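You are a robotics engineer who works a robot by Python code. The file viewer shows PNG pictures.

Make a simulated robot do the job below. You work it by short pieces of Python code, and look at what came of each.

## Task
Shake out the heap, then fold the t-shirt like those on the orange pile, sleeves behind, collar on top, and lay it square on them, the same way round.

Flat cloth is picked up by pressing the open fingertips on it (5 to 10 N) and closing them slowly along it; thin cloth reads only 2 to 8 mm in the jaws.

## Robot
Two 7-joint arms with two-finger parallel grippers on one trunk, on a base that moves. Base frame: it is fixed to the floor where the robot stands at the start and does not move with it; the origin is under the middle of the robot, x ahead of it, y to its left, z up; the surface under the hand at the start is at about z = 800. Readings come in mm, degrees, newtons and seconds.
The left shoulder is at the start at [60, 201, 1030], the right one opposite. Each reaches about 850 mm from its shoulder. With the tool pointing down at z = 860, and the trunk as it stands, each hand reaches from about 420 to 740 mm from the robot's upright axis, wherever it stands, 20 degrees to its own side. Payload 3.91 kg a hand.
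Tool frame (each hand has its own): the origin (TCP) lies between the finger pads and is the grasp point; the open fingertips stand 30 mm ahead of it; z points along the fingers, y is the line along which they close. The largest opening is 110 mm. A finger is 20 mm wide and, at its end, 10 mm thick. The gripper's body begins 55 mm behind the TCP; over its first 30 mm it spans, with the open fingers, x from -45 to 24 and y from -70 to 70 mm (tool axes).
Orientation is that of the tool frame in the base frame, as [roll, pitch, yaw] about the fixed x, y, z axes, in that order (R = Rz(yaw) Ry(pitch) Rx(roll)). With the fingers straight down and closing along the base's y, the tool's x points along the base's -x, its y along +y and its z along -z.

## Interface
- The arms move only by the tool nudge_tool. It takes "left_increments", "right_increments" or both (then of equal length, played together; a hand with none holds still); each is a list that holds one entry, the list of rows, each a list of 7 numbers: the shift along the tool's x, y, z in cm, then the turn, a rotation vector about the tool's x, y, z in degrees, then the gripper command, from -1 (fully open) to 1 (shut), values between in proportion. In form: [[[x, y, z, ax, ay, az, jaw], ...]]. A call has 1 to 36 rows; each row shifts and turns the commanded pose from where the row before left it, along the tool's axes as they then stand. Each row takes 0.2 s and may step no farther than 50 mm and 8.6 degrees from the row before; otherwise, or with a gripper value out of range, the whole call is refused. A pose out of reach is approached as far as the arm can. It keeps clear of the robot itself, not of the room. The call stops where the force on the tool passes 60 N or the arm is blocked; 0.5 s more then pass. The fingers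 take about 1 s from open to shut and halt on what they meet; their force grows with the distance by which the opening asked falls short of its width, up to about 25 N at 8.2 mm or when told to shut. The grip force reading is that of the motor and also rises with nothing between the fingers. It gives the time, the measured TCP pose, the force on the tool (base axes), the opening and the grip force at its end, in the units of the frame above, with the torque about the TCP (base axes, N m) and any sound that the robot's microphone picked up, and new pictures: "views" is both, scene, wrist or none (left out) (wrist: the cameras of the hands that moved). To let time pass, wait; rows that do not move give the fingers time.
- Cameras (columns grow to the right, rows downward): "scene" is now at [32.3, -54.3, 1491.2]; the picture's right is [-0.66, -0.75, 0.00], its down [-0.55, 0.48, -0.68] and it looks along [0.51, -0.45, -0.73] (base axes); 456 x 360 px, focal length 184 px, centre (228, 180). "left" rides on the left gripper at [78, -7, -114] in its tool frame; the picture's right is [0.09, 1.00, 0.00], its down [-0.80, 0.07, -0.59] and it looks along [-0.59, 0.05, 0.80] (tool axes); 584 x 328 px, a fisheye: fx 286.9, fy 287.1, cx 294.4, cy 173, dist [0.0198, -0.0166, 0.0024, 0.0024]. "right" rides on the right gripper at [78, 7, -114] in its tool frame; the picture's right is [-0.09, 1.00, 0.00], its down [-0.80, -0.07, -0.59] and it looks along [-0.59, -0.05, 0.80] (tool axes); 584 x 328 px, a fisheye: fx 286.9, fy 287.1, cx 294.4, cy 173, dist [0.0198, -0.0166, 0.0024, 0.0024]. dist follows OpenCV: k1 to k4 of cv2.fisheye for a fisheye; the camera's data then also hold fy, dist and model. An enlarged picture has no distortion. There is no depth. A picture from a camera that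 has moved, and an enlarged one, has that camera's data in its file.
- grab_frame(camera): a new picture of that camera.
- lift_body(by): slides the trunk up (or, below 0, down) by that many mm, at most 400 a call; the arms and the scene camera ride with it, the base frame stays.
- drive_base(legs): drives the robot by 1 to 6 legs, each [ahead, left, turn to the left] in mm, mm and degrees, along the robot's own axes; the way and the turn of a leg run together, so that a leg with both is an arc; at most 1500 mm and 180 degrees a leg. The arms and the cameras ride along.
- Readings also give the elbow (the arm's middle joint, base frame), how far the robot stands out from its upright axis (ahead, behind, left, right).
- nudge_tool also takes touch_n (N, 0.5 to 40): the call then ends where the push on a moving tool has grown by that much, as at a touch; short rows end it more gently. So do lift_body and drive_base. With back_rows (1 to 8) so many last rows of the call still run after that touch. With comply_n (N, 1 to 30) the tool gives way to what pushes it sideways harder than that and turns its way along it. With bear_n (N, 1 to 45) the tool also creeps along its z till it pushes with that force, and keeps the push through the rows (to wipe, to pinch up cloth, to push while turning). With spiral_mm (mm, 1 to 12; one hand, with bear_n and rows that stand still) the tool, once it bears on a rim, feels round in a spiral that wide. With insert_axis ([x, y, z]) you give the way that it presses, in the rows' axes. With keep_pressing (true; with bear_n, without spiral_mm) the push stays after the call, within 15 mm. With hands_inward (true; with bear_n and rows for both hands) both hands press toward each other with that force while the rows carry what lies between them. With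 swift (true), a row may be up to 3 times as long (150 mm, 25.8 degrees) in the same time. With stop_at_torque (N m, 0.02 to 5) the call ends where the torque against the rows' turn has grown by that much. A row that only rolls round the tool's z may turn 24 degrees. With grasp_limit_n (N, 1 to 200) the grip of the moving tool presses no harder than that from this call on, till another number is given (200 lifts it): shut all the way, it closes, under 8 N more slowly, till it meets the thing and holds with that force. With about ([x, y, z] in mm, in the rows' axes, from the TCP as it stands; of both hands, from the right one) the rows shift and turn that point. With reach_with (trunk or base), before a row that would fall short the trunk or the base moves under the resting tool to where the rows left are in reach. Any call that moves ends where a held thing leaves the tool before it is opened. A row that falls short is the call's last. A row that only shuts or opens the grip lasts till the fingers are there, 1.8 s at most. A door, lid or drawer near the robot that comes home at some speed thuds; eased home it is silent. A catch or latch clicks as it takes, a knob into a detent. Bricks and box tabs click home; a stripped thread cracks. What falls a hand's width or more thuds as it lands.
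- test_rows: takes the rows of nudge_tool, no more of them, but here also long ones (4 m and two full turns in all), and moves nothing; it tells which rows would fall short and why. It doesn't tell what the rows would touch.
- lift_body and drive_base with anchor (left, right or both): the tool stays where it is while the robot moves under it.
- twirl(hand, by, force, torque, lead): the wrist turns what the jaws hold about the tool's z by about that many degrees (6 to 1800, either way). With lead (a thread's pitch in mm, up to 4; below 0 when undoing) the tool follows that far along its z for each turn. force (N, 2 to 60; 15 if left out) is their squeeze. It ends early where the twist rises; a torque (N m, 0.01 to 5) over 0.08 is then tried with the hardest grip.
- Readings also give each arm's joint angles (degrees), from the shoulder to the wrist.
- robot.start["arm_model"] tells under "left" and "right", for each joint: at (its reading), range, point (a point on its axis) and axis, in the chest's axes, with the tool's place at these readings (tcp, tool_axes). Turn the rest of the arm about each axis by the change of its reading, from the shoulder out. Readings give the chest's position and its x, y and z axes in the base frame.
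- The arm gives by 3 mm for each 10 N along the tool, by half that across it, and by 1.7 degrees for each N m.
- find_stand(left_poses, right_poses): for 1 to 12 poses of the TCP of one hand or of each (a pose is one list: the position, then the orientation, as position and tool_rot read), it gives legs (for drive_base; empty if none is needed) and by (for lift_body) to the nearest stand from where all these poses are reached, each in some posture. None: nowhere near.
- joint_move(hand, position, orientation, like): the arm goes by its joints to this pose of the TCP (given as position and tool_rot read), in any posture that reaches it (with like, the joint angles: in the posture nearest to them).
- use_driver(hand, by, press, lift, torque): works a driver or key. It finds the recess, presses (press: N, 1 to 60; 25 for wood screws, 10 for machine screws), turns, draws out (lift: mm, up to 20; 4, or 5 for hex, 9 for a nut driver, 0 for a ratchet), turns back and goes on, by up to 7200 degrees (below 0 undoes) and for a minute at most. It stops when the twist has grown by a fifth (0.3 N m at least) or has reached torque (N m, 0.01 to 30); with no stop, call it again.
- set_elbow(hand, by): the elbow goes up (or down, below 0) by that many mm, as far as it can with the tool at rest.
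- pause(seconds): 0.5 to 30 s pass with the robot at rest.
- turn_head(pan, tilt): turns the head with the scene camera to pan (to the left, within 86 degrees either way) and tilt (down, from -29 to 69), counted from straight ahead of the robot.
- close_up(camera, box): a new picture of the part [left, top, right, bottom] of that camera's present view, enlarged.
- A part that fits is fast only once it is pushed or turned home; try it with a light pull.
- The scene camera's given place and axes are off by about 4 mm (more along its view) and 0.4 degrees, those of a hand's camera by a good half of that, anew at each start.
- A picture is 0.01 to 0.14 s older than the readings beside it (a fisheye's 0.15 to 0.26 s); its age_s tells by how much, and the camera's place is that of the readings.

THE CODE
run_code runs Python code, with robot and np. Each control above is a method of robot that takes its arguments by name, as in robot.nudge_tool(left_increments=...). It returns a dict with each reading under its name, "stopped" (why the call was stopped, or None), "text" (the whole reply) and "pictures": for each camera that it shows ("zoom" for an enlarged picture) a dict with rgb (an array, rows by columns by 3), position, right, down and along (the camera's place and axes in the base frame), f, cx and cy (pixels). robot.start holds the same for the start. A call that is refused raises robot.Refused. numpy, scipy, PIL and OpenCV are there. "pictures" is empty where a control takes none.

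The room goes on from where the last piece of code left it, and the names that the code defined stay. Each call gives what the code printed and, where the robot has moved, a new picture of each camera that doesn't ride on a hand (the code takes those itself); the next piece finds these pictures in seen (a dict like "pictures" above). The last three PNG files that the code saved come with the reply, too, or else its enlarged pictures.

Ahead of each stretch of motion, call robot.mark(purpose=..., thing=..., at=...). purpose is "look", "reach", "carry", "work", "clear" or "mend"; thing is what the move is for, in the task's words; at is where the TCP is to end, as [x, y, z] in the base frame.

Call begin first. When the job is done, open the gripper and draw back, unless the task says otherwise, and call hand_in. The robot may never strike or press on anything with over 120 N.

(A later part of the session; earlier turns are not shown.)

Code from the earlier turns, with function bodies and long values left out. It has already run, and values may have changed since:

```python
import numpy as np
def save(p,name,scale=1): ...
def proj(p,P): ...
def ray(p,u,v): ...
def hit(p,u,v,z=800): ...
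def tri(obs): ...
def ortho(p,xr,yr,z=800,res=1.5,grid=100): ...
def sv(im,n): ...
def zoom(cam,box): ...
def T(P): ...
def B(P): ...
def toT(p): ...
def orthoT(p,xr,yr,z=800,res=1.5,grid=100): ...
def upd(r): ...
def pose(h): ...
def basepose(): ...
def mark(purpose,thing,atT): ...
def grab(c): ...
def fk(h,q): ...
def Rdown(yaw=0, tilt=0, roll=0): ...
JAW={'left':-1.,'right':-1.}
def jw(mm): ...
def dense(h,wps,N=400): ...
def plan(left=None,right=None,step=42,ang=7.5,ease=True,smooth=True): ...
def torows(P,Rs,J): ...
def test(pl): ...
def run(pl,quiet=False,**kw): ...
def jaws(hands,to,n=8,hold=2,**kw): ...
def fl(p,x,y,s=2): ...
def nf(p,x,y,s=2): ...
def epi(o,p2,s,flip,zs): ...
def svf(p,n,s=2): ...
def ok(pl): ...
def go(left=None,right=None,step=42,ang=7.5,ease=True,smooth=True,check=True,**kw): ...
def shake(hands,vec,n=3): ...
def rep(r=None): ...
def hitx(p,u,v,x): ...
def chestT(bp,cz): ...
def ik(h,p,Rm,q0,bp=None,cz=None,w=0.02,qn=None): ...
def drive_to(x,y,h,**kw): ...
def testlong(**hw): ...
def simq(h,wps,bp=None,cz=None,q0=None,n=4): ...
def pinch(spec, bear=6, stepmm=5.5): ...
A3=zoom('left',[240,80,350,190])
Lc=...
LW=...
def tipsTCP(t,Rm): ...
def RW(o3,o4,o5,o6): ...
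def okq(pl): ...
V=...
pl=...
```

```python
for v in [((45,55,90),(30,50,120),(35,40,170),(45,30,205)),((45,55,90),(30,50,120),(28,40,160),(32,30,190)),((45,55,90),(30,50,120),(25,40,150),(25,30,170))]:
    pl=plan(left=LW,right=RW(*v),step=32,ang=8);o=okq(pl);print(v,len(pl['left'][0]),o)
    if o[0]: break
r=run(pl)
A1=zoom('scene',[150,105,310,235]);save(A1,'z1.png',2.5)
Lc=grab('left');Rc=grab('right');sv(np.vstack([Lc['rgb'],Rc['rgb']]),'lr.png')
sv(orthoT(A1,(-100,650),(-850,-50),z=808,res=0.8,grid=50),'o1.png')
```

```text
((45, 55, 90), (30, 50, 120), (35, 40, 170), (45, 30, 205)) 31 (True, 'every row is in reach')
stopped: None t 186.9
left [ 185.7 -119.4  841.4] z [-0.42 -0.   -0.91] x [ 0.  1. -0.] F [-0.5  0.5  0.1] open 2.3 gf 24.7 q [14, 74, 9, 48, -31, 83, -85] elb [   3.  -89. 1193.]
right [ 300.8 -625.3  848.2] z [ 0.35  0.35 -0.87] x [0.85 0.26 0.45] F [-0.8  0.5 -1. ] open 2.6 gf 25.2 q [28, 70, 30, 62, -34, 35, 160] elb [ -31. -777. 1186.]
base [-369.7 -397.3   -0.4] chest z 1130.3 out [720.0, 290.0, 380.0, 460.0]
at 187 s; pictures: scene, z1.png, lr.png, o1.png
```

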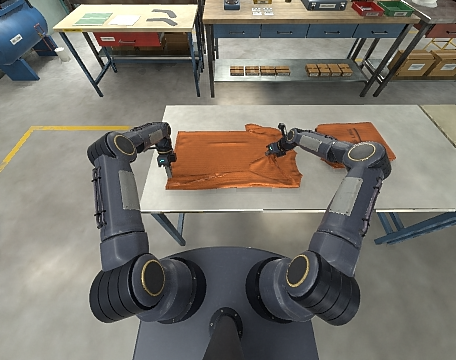

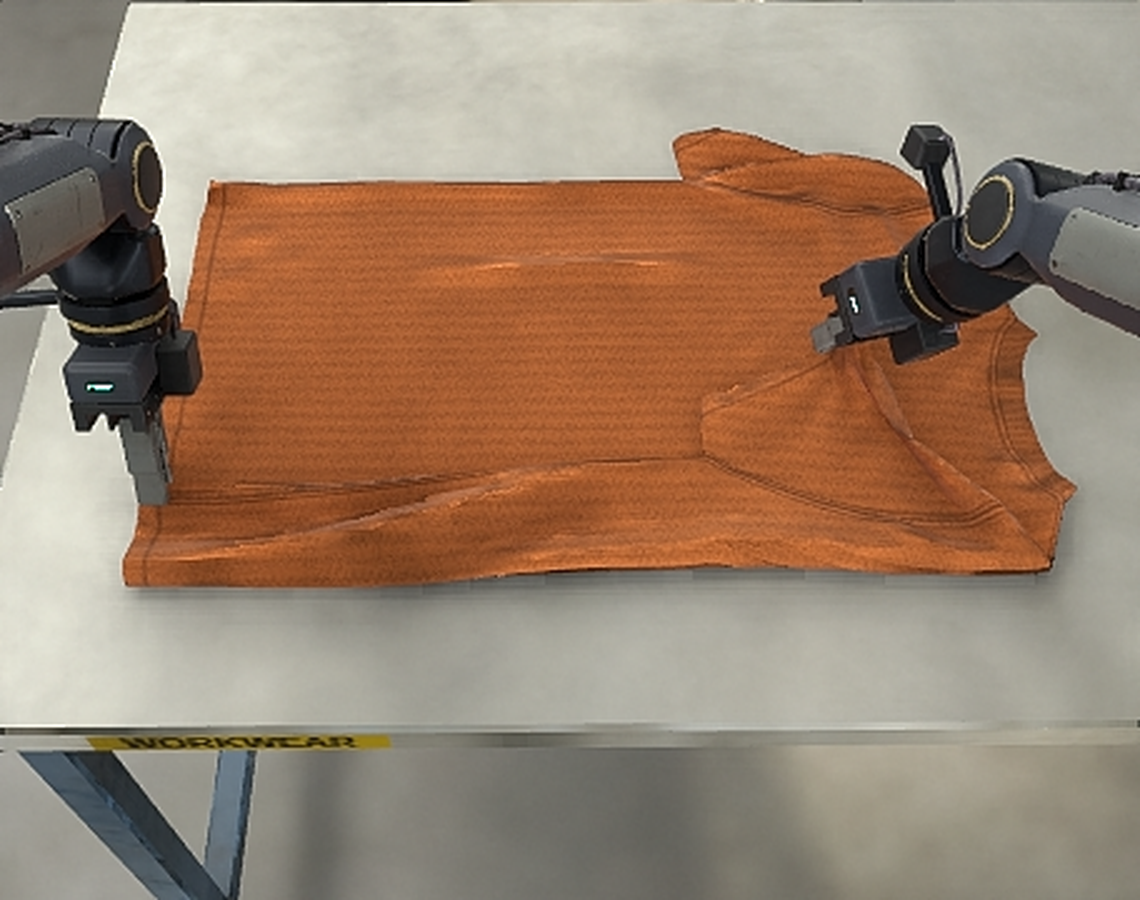

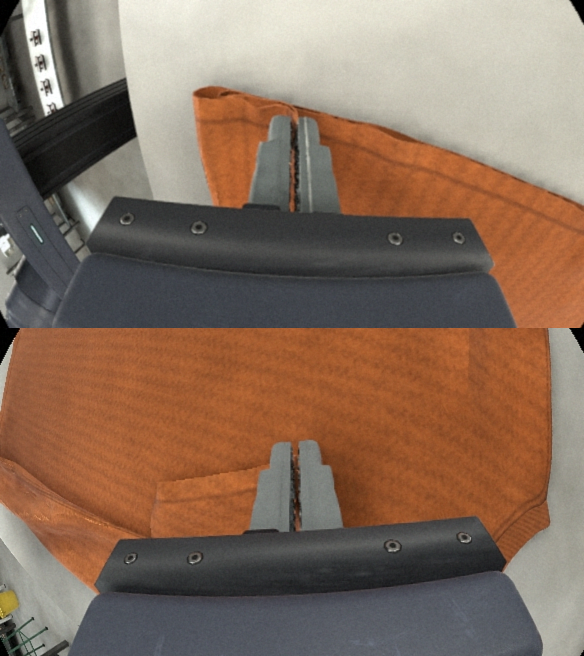

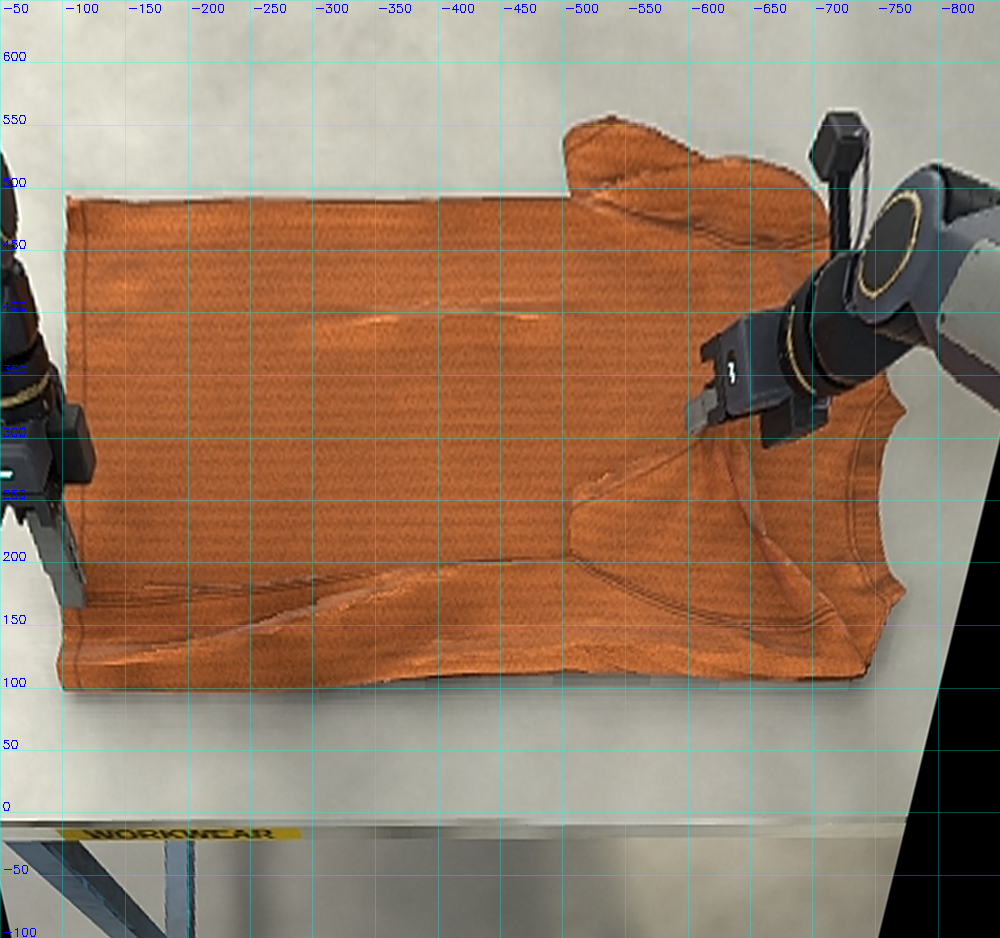

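```python
print(T(hit(Lc,193,95,809)).round(),T(hit(Lc,215,200,809)).round(),T(hit(Rc,548,195,808)).round())
pL,RL=pose('left');pR,RR=pose('right')
go(left=[(pL+[27,-1,1],RL)],right=[(pR+[12,-3,-2],RR)],step=10)
Lc=grab('left');A3=zoom('left',[170,60,400,200]);save(A3,'z3.png',2)
A1=zoom('scene',[150,105,310,235]);sv(orthoT(A1,(-100,650),(-850,-50),z=808,res=0.8,grid=50),'o1.png')
```

```text
[  93. -115.  809.] [ 105. -207.  809.] [ 334. -787.  808.]
stopped: None t 188.3
left [ 212.2 -120.4  842.7] z [-0.42 -0.   -0.91] x [ 0.  1. -0.] F [-0.1  0.3 -0.3] open 2.3 gf 25.3 q [13, 79, 9, 36, -31, 89, -88] elb [  13. -106. 1165.]
right [ 312.7 -628.5  846.7] z [ 0.35  0.35 -0.87] x [0.85 0.26 0.45] F [-1.   0.6 -0.8] open 2.6 gf 25.4 q [27, 72, 31, 58, -34, 37, 158] elb [ -27. -771. 1177.]
base [-369.7 -397.3   -0.4] chest z 1130.3 out [730.0, 290.0, 380.0, 450.0]
at 188 s; pictures: scene, z3.png, o1.png
```

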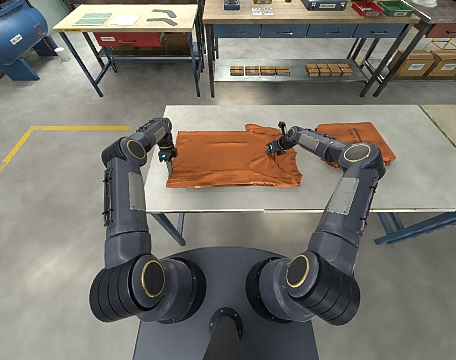

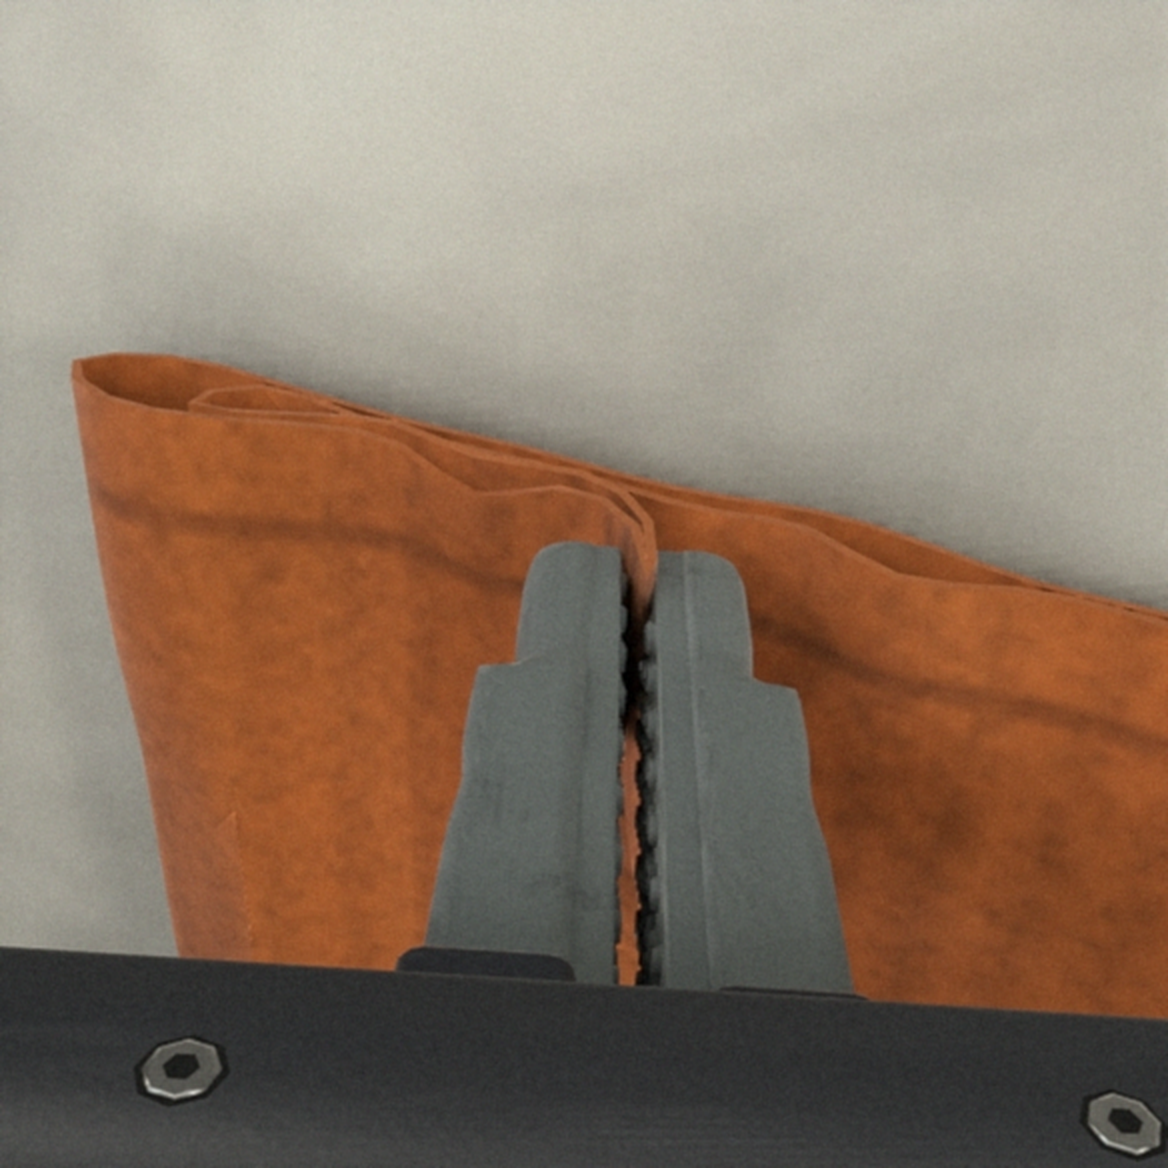

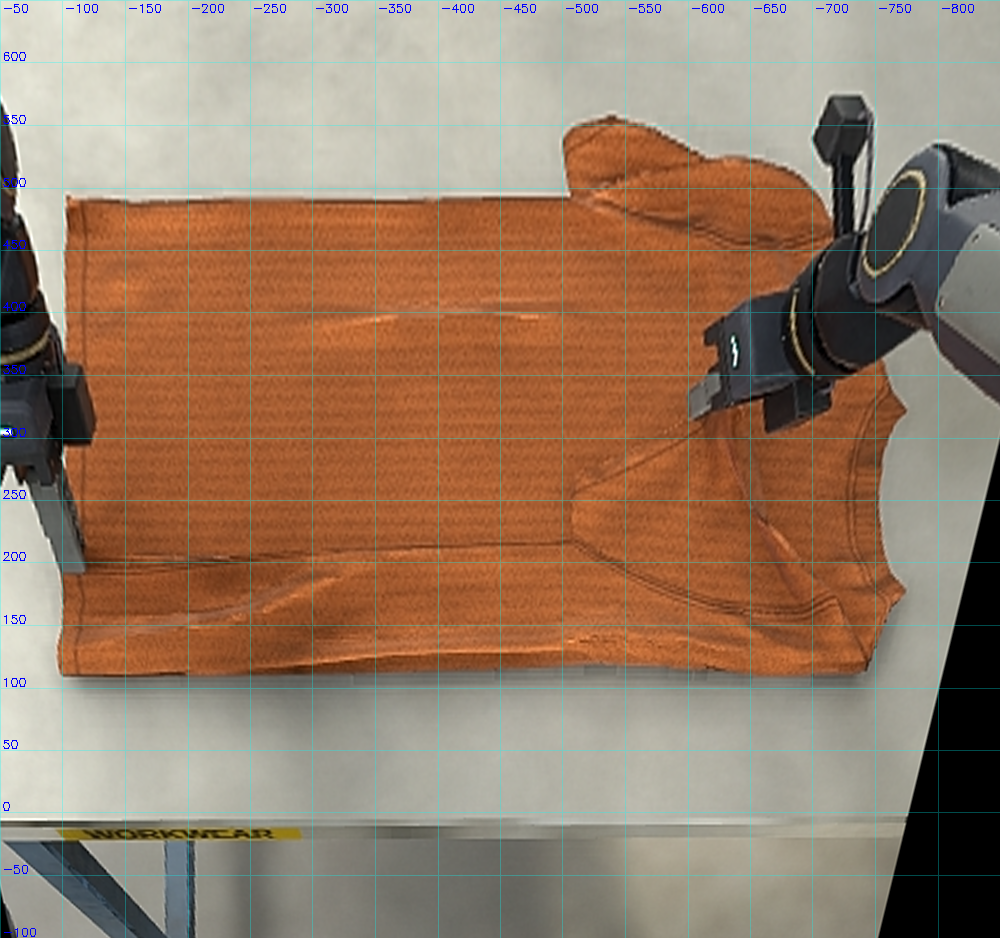

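```python
pL,RL=pose('left');pR,RR=pose('right')
go(left=[(pL+[15,0,1],RL)],right=[(pR+[8,0,0],RR)],step=10,quiet=True)
mark('clear','t-shirt near side',[330,-630,960])
jaws(['left','right'],jw(20),n=1,hold=1)
pL,RL=pose('left');pR,RR=pose('right')
go(left=[(pL+[12,0,28],RL,jw(30)),([215,-120,950],Rdown(0,0,90),jw(32))],right=[(pR+[4,-6,30],RR,jw(34)),([310,-610,960],Rdown(20,15,130),jw(44))],step=30)
A1=zoom('scene',[150,105,310,235]);save(A1,'z1.png',2.5);sv(orthoT(A1,(-100,650),(-850,-50),z=808,res=0.8,grid=50),'o1.png')
Lc=grab('left');Rc=grab('right');sv(np.vstack([Lc['rgb'],Rc['rgb']]),'lr.png')
```

```text
stopped: None t 190.9
left [ 227.3 -120.7  843.8] z [-0.42 -0.   -0.91] x [-0.  1. -0.] F [-0.1  0.4  0.1] open 20.3 gf 0.2 q [12, 84, 9, 26, -31, 94, -90] elb [  18. -120. 1143.]
right [ 321.  -629.   846.2] z [ 0.35  0.35 -0.87] x [0.85 0.26 0.45] F [-1.   0.8 -0.9] open 19.8 gf 0.0 q [26, 74, 31, 54, -33, 39, 157] elb [ -23. -767. 1171.]
base [-369.7 -397.3   -0.4] chest z 1130.3 out [740.0, 290.0, 380.0, 450.0]
stopped: None t 193.5
left [ 214.7 -119.4  950.1] z [-0.01 -0.01 -1.  ] x [ 0.    1.   -0.01] F [ 0.2  0.4 -0.6] open 30.4 gf 0.1 q [13, 51, 11, 71, -32, 61, -80] elb [ -55.  -68. 1309.]
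right [ 309.5 -609.9  960.5] z [ 0.25  0.09 -0.96] x [0.32 0.93 0.17] F [0.2 0.3 0. ] open 43.7 gf 0.1 q [15, 62, 31, 57, -50, 58, 130] elb [ -25. -728. 1252.]
base [-369.7 -397.3   -0.4] chest z 1129.9 out [730.0, 290.0, 400.0, 410.0]
at 193 s; pictures: scene, z1.png, o1.png, lr.png
```

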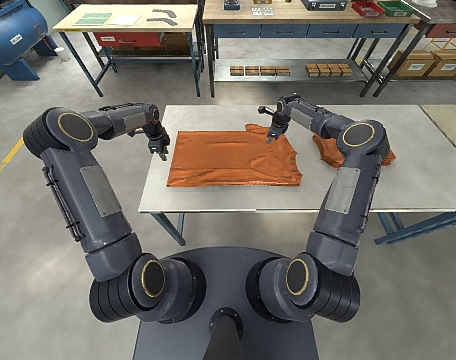

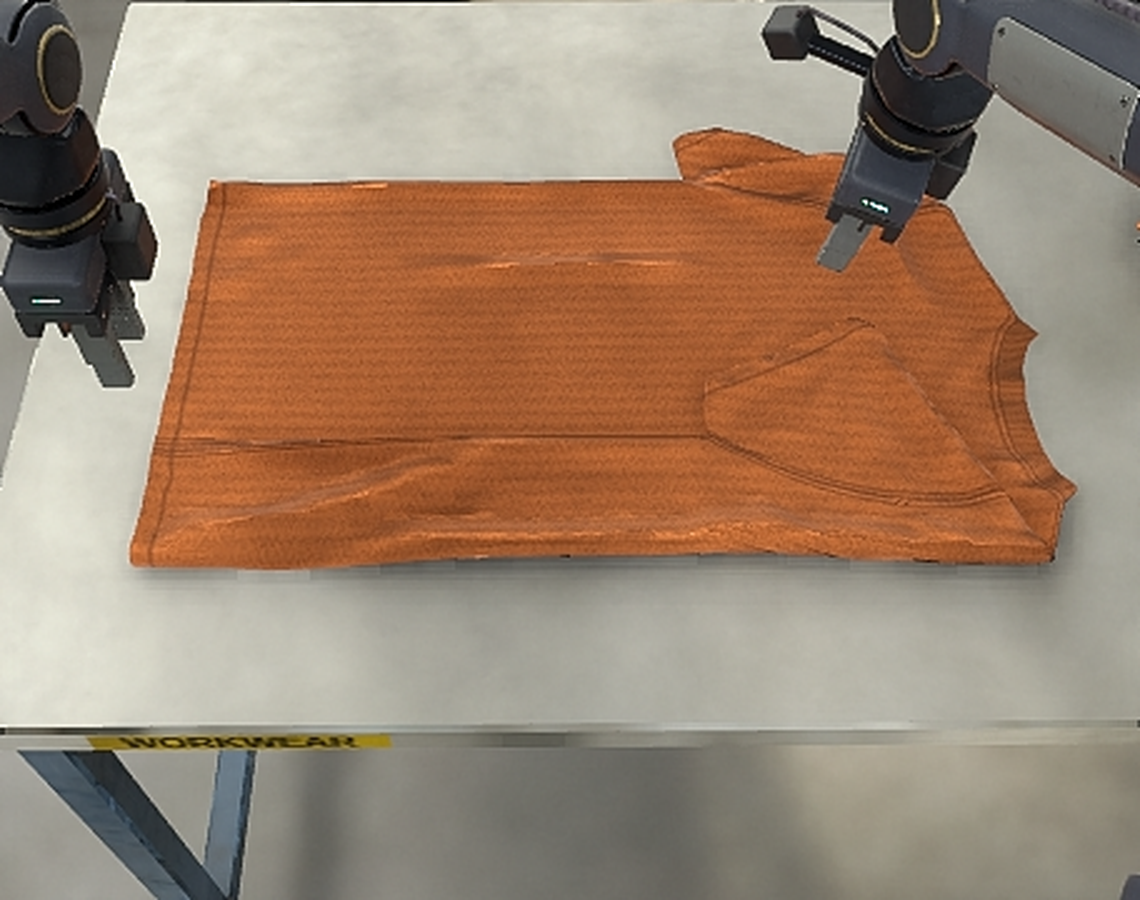

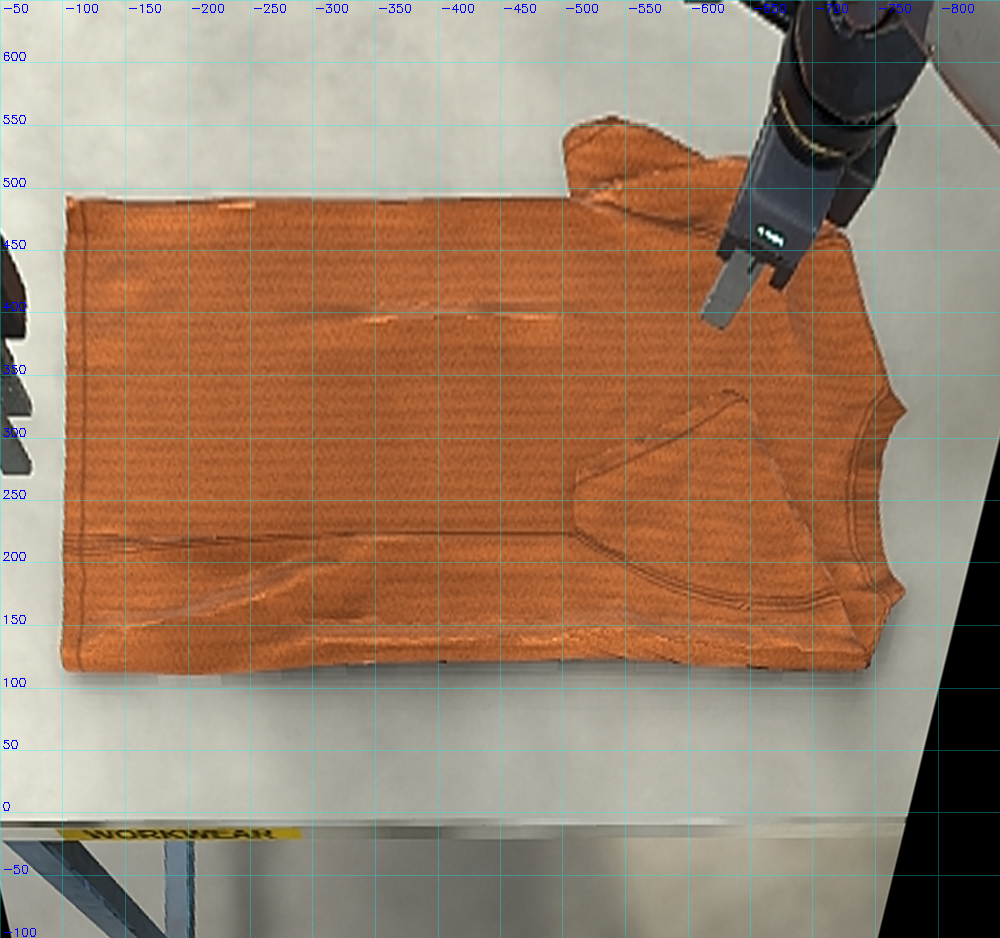

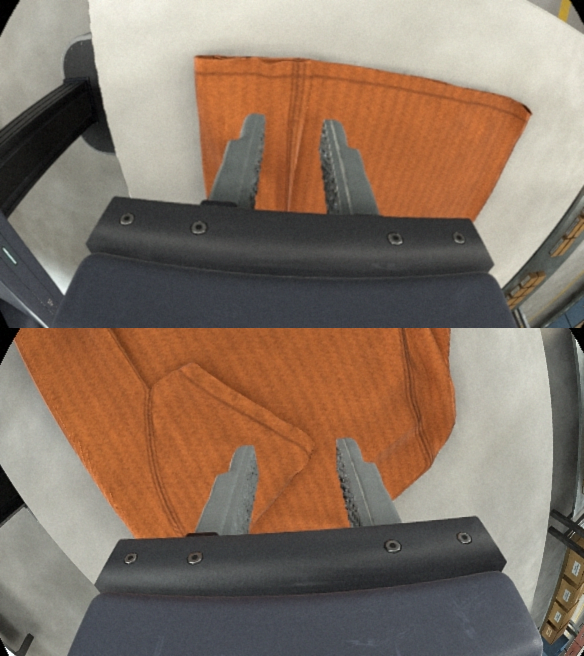

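```python
A3=zoom('left',[0,20,140,260]);save(A3,'z3.png',2)
q=toT(Lc);print(q['position'].round())
for u,v in[(92,80),(50,98),(5,128),(100,118),(60,150),(30,188)]:
    d=ray(q,u,v);print(u,v,d.round(3),[(q['position']+d*(y-q['position'][1])/d[1]).round().tolist() for y in(-320,-470)])
```

```text
[ 209.  -41. 1064.]
92 80 [-0.618 -0.25  -0.746] [[-482.0, -320.0, 230.0], [-853.0, -470.0, -218.0]]
50 98 [-0.723 -0.26  -0.64 ] [[-568.0, -320.0, 377.0], [-985.0, -470.0, 7.0]]
5 128 [-0.819 -0.283 -0.499] [[-599.0, -320.0, 573.0], [-1032.0, -470.0, 309.0]]
100 118 [-0.594 -0.369 -0.715] [[-240.0, -320.0, 523.0], [-481.0, -470.0, 233.0]]
60 150 [-0.694 -0.414 -0.589] [[-259.0, -320.0, 667.0], [-511.0, -470.0, 454.0]]
30 188 [-0.757 -0.466 -0.457] [[-244.0, -320.0, 790.0], [-488.0, -470.0, 643.0]]
at 193 s; pictures: z3.png
```

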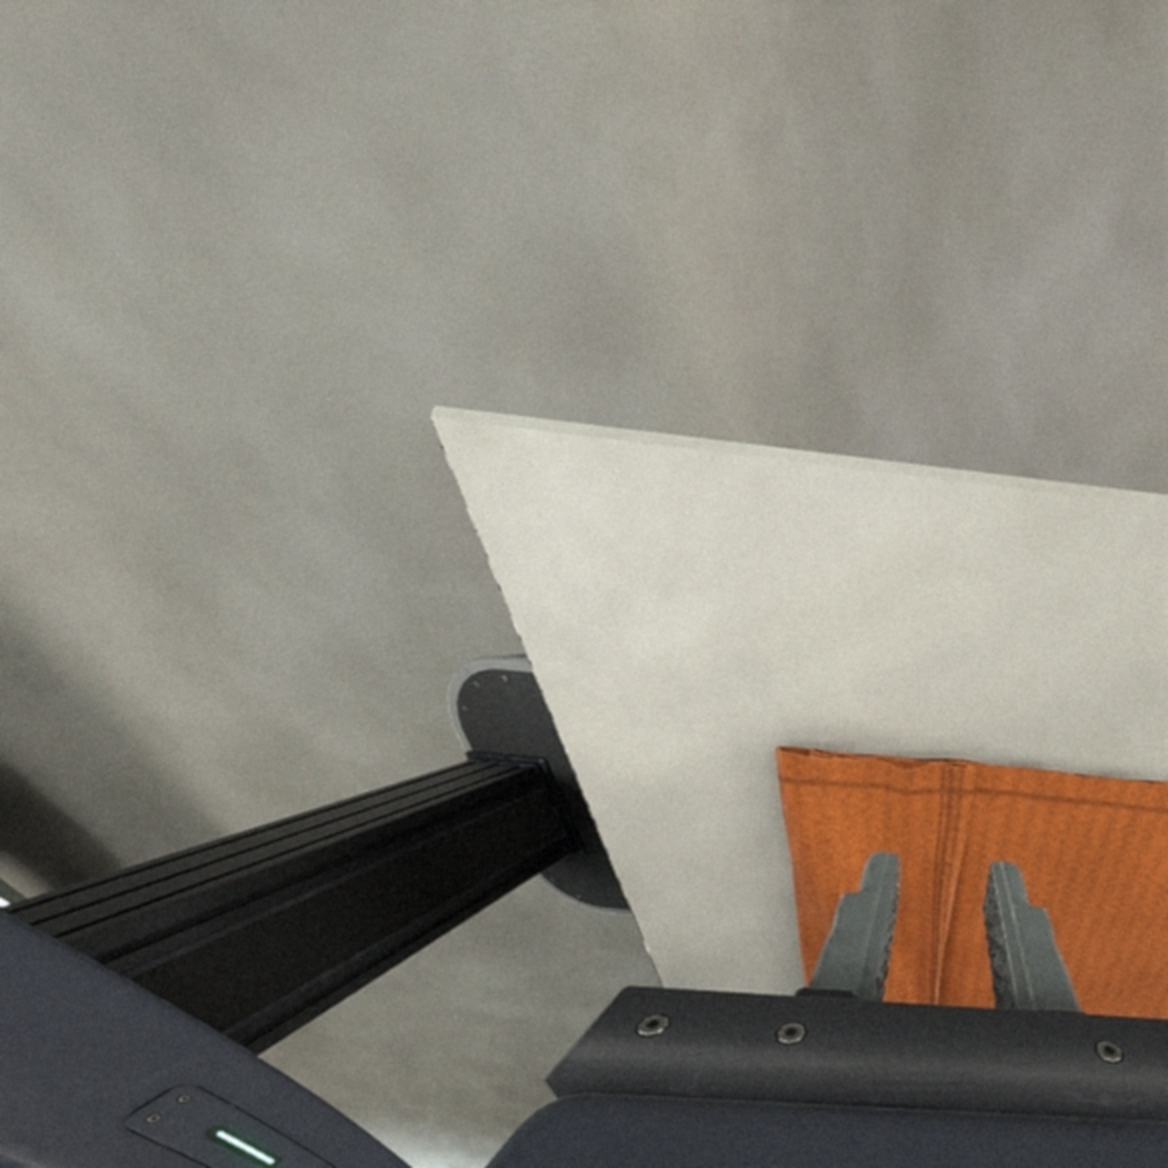

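```python
mark('reach','t-shirt far sleeve',[545,-530,900])
drive_to(-150,-420,0)
pl=plan(left=[([470,-120,930],Rdown(0,0,90),jw(32))],right=[([535,-560,930],Rdown(0,15,0),jw(44))],ang=8.2)
print(okq(pl));simq('right',[([535,-560,930],Rdown(0,15,0))])
```

```text
stopped: None t 195.6
left [ 432.7 -137.   949.9] z [-0.01 -0.01 -1.  ] x [-0.01  1.   -0.01] F [-0.1  0.4 -0.4] open 30.4 gf 0.0 q [13, 51, 11, 71, -32, 61, -80] elb [ 163.  -87. 1309.]
right [ 530.6 -626.4  959.5] z [ 0.24  0.09 -0.97] x [0.32 0.93 0.17] F [0.1 0.3 0. ] open 43.7 gf 0.0 q [15, 62, 31, 57, -50, 58, 130] elb [ 196. -746. 1251.]
base [-1.523e+02 -4.204e+02  2.000e-01] chest z 1129.9 out [730.0, 290.0, 400.0, 410.0]
(True, 'every row is in reach')
  1 [ 535. -560.  930.] [10, 71, 37, 55, -67, 61, 33] 0.0 elb [ 222. -710. 1215.]
at 196 s; pictures: scene
```

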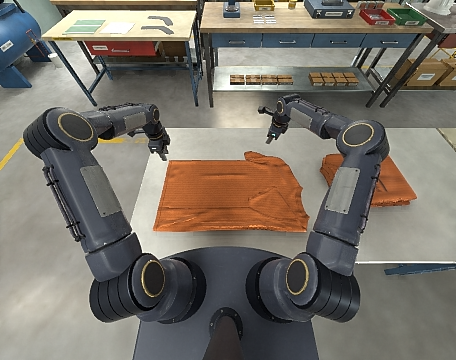

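```python
r=run(pl)
Lc=grab('left');Rc=grab('right')
A3=zoom('right',[130,30,420,205]);svf(A3,'z3.png')
A1=zoom('scene',[235,140,305,190]);save(A1,'z1.png',2.5)
sv(orthoT(Lc,(300,600),(-300,-50),z=804,res=0.4,grid=20),'o1.png')
```

```text
stopped: None t 199.6
left [ 471.2 -120.6  930.5] z [ 0.   -0.01 -1.  ] x [-0.    1.   -0.01] F [ 0.1  0.1 -0.3] open 30.4 gf 0.0 q [14, 59, 11, 58, -32, 64, -84] elb [ 187.  -91. 1271.]
right [ 534.7 -559.6  929.9] z [ 0.26  0.   -0.97] x [-0.97 -0.   -0.26] F [ 0.2  0.1 -0.1] open 43.7 gf 0.1 q [10, 70, 37, 56, -67, 61, 34] elb [ 221. -712. 1219.]
base [-1.525e+02 -4.203e+02  2.000e-01] chest z 1130.3 out [720.0, 290.0, 400.0, 380.0]
at 200 s; pictures: scene, z3.png, z1.png, o1.png
```

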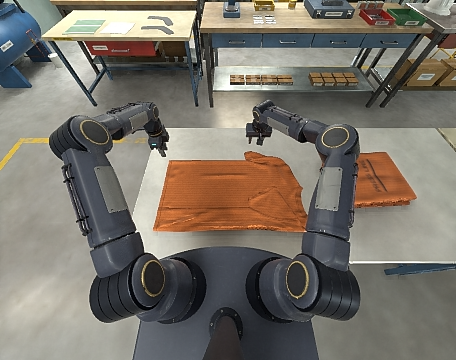

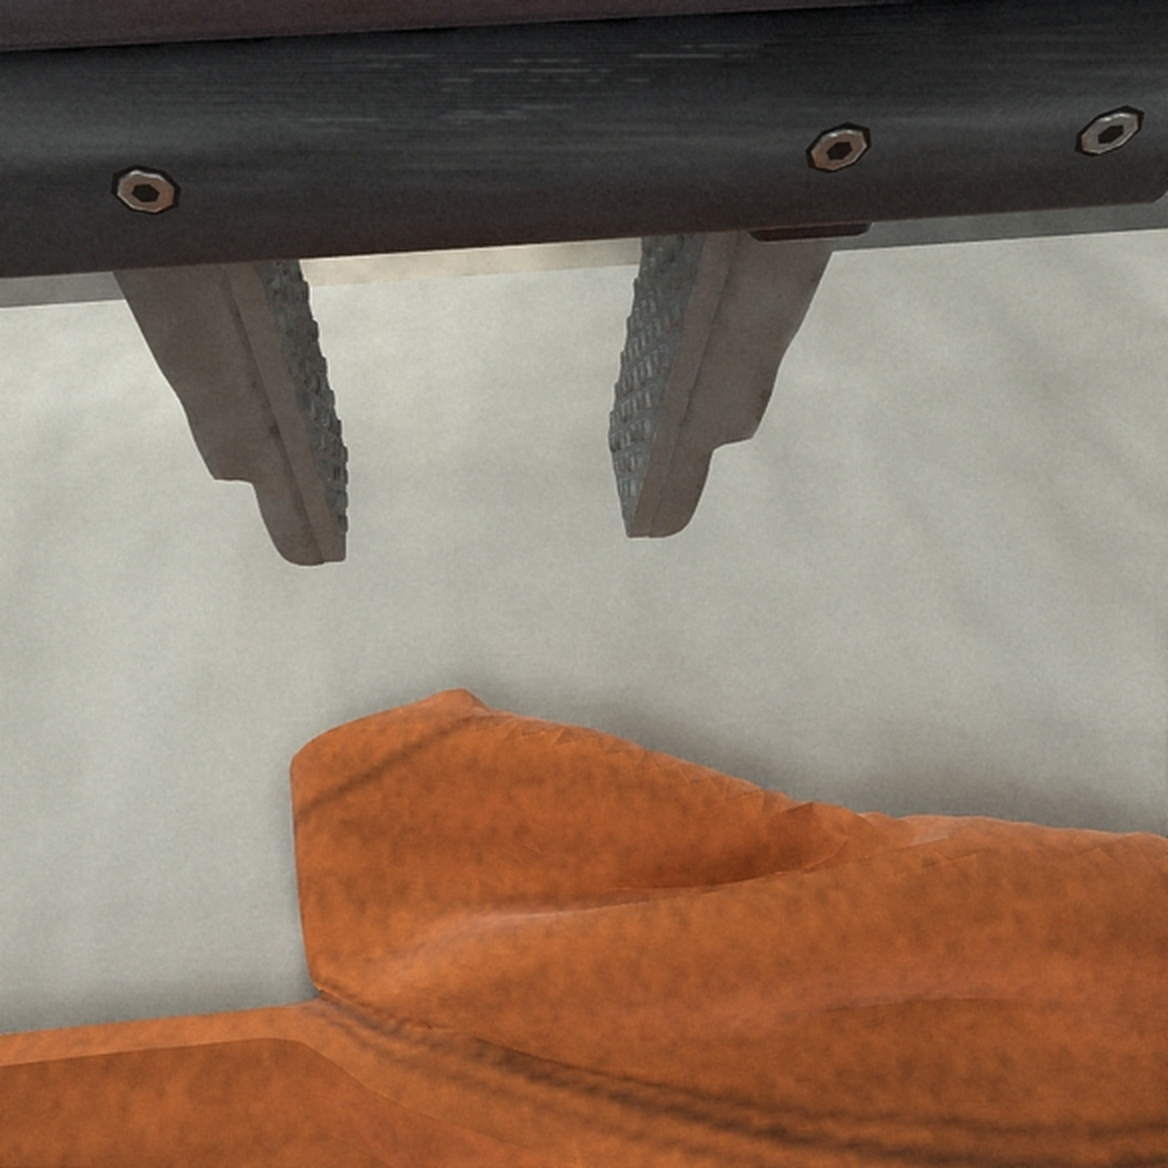

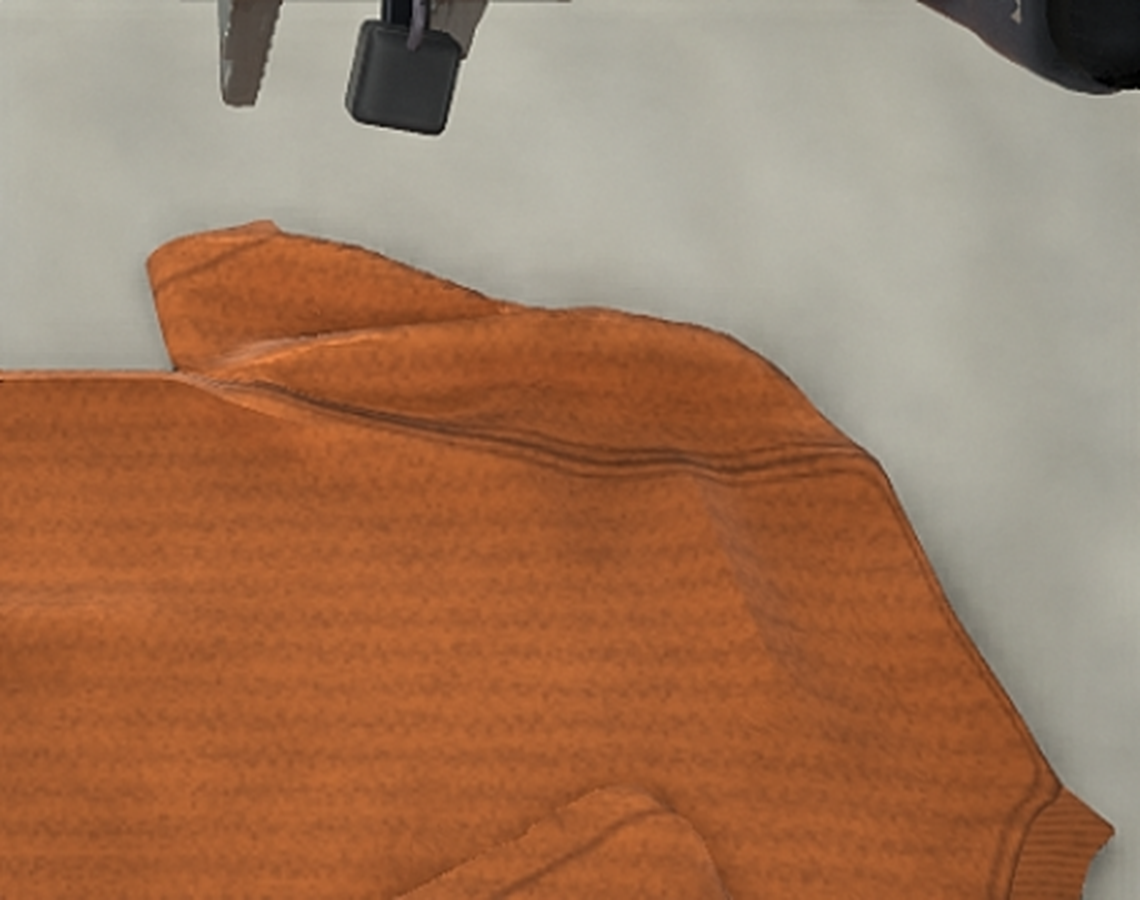

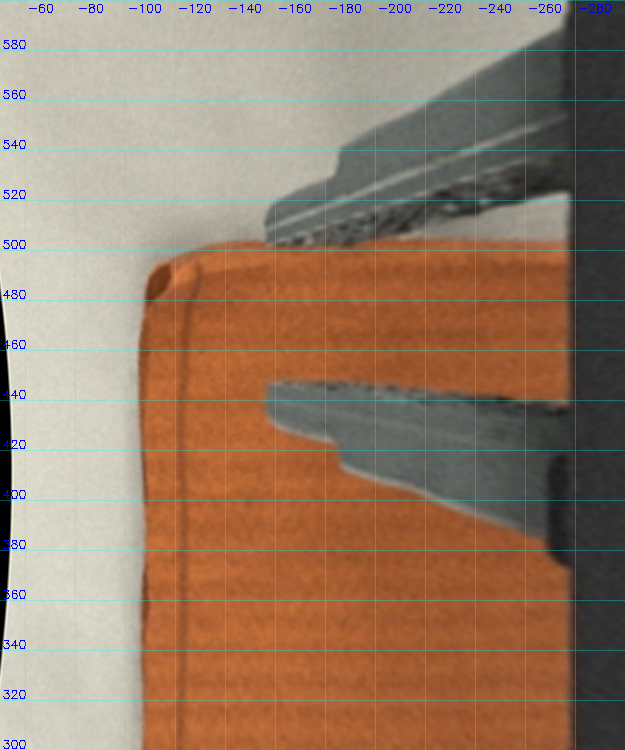

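```python
sv(orthoT(Rc,(420,600),(-780,-480),z=812,res=0.3,grid=20),'o1.png')
sv(orthoT(A1,(420,600),(-780,-480),z=812,res=0.3,grid=20),'o2.png')
```

```text
at 200 s; pictures: o1.png, o2.png
```

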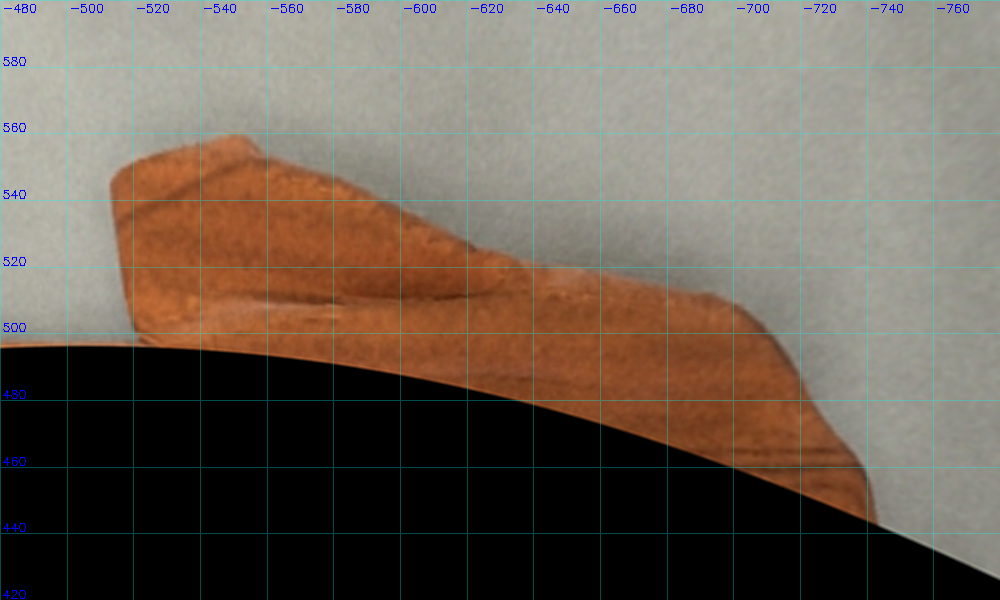

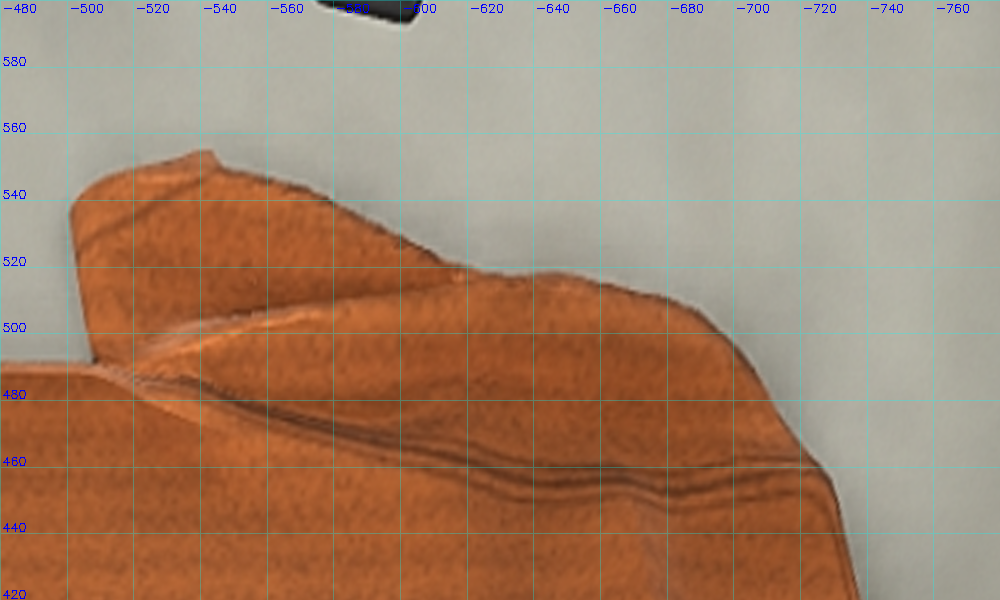

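```python
mark('reach','t-shirt far sleeve and hem corner',[501,-688,835])
go(left=[([487,-124,880],Rdown(0,0,90),jw(36)),([489,-124,840],Rdown(0,0,90))],right=[([501,-685,885],Rdown(0,0,-90),jw(38)),([501,-688,843],Rdown(0,0,-90))],ang=8.2)
def press(hands,n=5,bear=6):
    r=upd(robot.nudge_tool(bear_n=bear,**{h+'_increments':[[[0,0,0,0,0,0,JAW[h]]]*n] for h in hands}));rep(r)
press(['left','right'],n=6)
Lc=grab('left');Rc=grab('right');sv(np.vstack([Lc['rgb'],Rc['rgb']]),'lr.png')
```

```text
stopped: None t 202.9
left [ 488.8 -123.8  839.7] z [-0.  0. -1.] x [0.01 1.   0.  ] F [-0.3  0.3 -0.4] open 36.4 gf 0.1 q [15, 72, 9, 48, -33, 60, -86] elb [ 216. -102. 1202.]
right [ 501.1 -688.9  843.5] z [-0.   -0.01 -1.  ] x [-0.   -1.    0.01] F [-0.   0.1  0.1] open 37.7 gf 0.0 q [24, 79, 45, 45, -70, 73, -74] elb [ 211. -768. 1142.]
base [-1.525e+02 -4.203e+02  2.000e-01] chest z 1129.6 out [710.0, 290.0, 400.0, 430.0]
stopped: None t 204.6
left [ 489.1 -123.9  832.5] z [-0.01  0.   -1.  ] x [0. 1. 0.] F [-0.  -0.3  5.9] open 36.4 gf 0.0 q [15, 73, 9, 47, -33, 60, -86] elb [ 218. -104. 1195.]
right [ 501.  -688.7  832.1] z [-0.   -0.01 -1.  ] x [-0.01 -1.    0.01] F [-0.4  0.6  7. ] open 37.7 gf 0.4 q [24, 81, 45, 44, -70, 72, -75] elb [ 213. -764. 1134.]
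base [-1.525e+02 -4.203e+02  2.000e-01] chest z 1129.6 out [710.0, 290.0, 400.0, 420.0]
at 205 s; pictures: scene, lr.png
```

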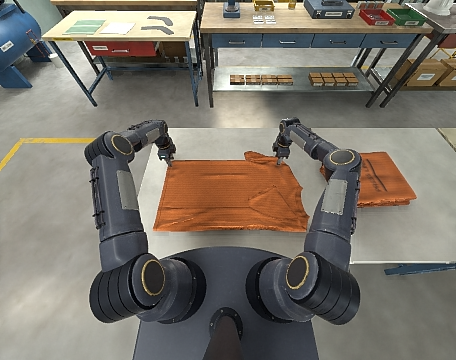

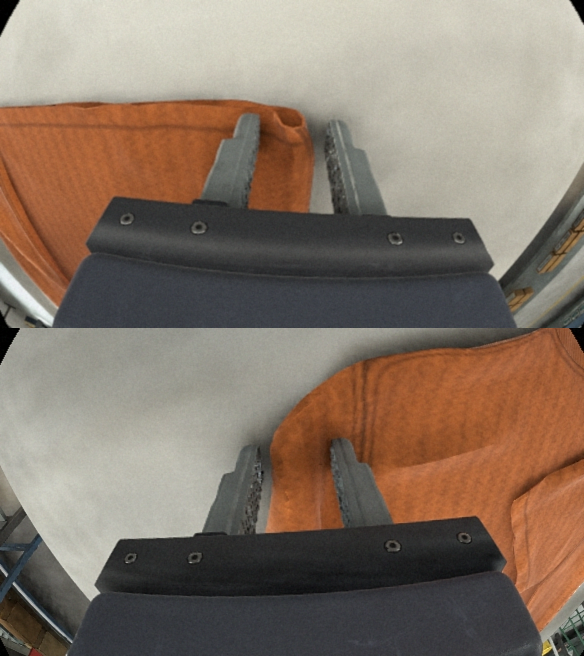

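```python
pinch({'left':[-1,0,0],'right':[-1,0,0]})
A3=zoom('left',[230,70,360,200]);A4=zoom('right',[230,70,360,200]);sv(np.hstack([A3['rgb'],A4['rgb']]),'z3.png')
```

```text
stopped: None t 206.5
left [ 474.4 -124.3  832.5] z [ 0.    0.01 -1.  ] x [0.01 1.   0.01] F [ 0.3 -0.5  7.6] open 5.2 gf 4.1 q [15, 70, 8, 54, -34, 56, -84] elb [ 212.  -97. 1211.]
right [ 485.  -688.4  832.2] z [ 0.01 -0.01 -1.  ] x [-0.01 -1.    0.01] F [1.6 0.6 5.5] open 4.7 gf 3.2 q [27, 78, 44, 52, -70, 69, -71] elb [ 203. -782. 1146.]
base [-1.525e+02 -4.203e+02  2.000e-01] chest z 1129.5 out [690.0, 290.0, 400.0, 440.0]
at 207 s; pictures: scene, z3.png
```

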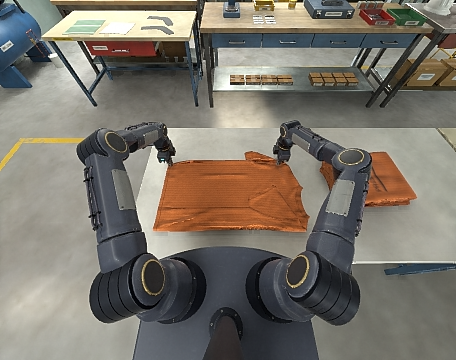

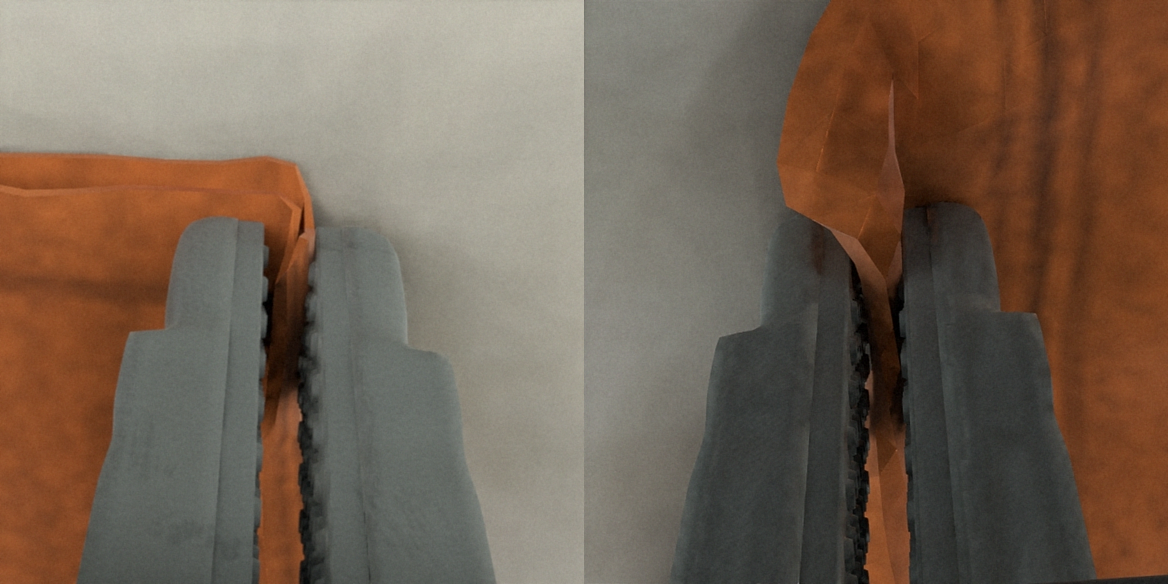

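```python
mark('work','fold the far side and sleeve over',[305,-688,845])
def arcw(x0,y,xf,x1,rl):
    r=x0-xf
    return [tipsTCP([x0-2,y,815],Rdown(0,0,rl)),tipsTCP([xf+0.68*r,y,803+0.68*r],Rdown(0,6,rl)),tipsTCP([xf,y,803+0.92*r],Rdown(0,14,rl)),tipsTCP([xf-0.66*r,y,803+0.66*r],Rdown(0,21,rl)),tipsTCP([x1,y,817],Rdown(0,25,rl))]
go(left=arcw(474,-124,400,328,90),right=arcw(485,-688,400,318,-90),step=22)
A1=zoom('scene',[140,135,320,245]);save(A1,'z1.png',2.5);sv(orthoT(A1,(50,600),(-850,-50),z=810,res=0.8,grid=50),'o1.png')
Lc=grab('left');Rc=grab('right');sv(np.vstack([Lc['rgb'],Rc['rgb']]),'lr.png')
```

```text
stopped: None t 209.6
left [ 314.  -123.9  841.7] z [ 0.42  0.   -0.91] x [-0.  1.  0.] F [ 0.8 -0.1 -0.4] open 2.6 gf 24.6 q [-6, 53, -34, 116, -43, -18, -59] elb [ 173. -174. 1332.]
right [ 304.2 -688.6  842.8] z [ 0.41  0.   -0.91] x [ 0. -1. -0.] F [ 0.4  0.7 -0.4] open 4.7 gf 3.2 q [50, 55, 39, 119, -123, 39, -9] elb [  88. -884. 1237.]
base [-1.525e+02 -4.203e+02  2.000e-01] chest z 1129.8 out [500.0, 290.0, 400.0, 550.0]
at 211 s; pictures: scene, z1.png, o1.png, lr.png
```

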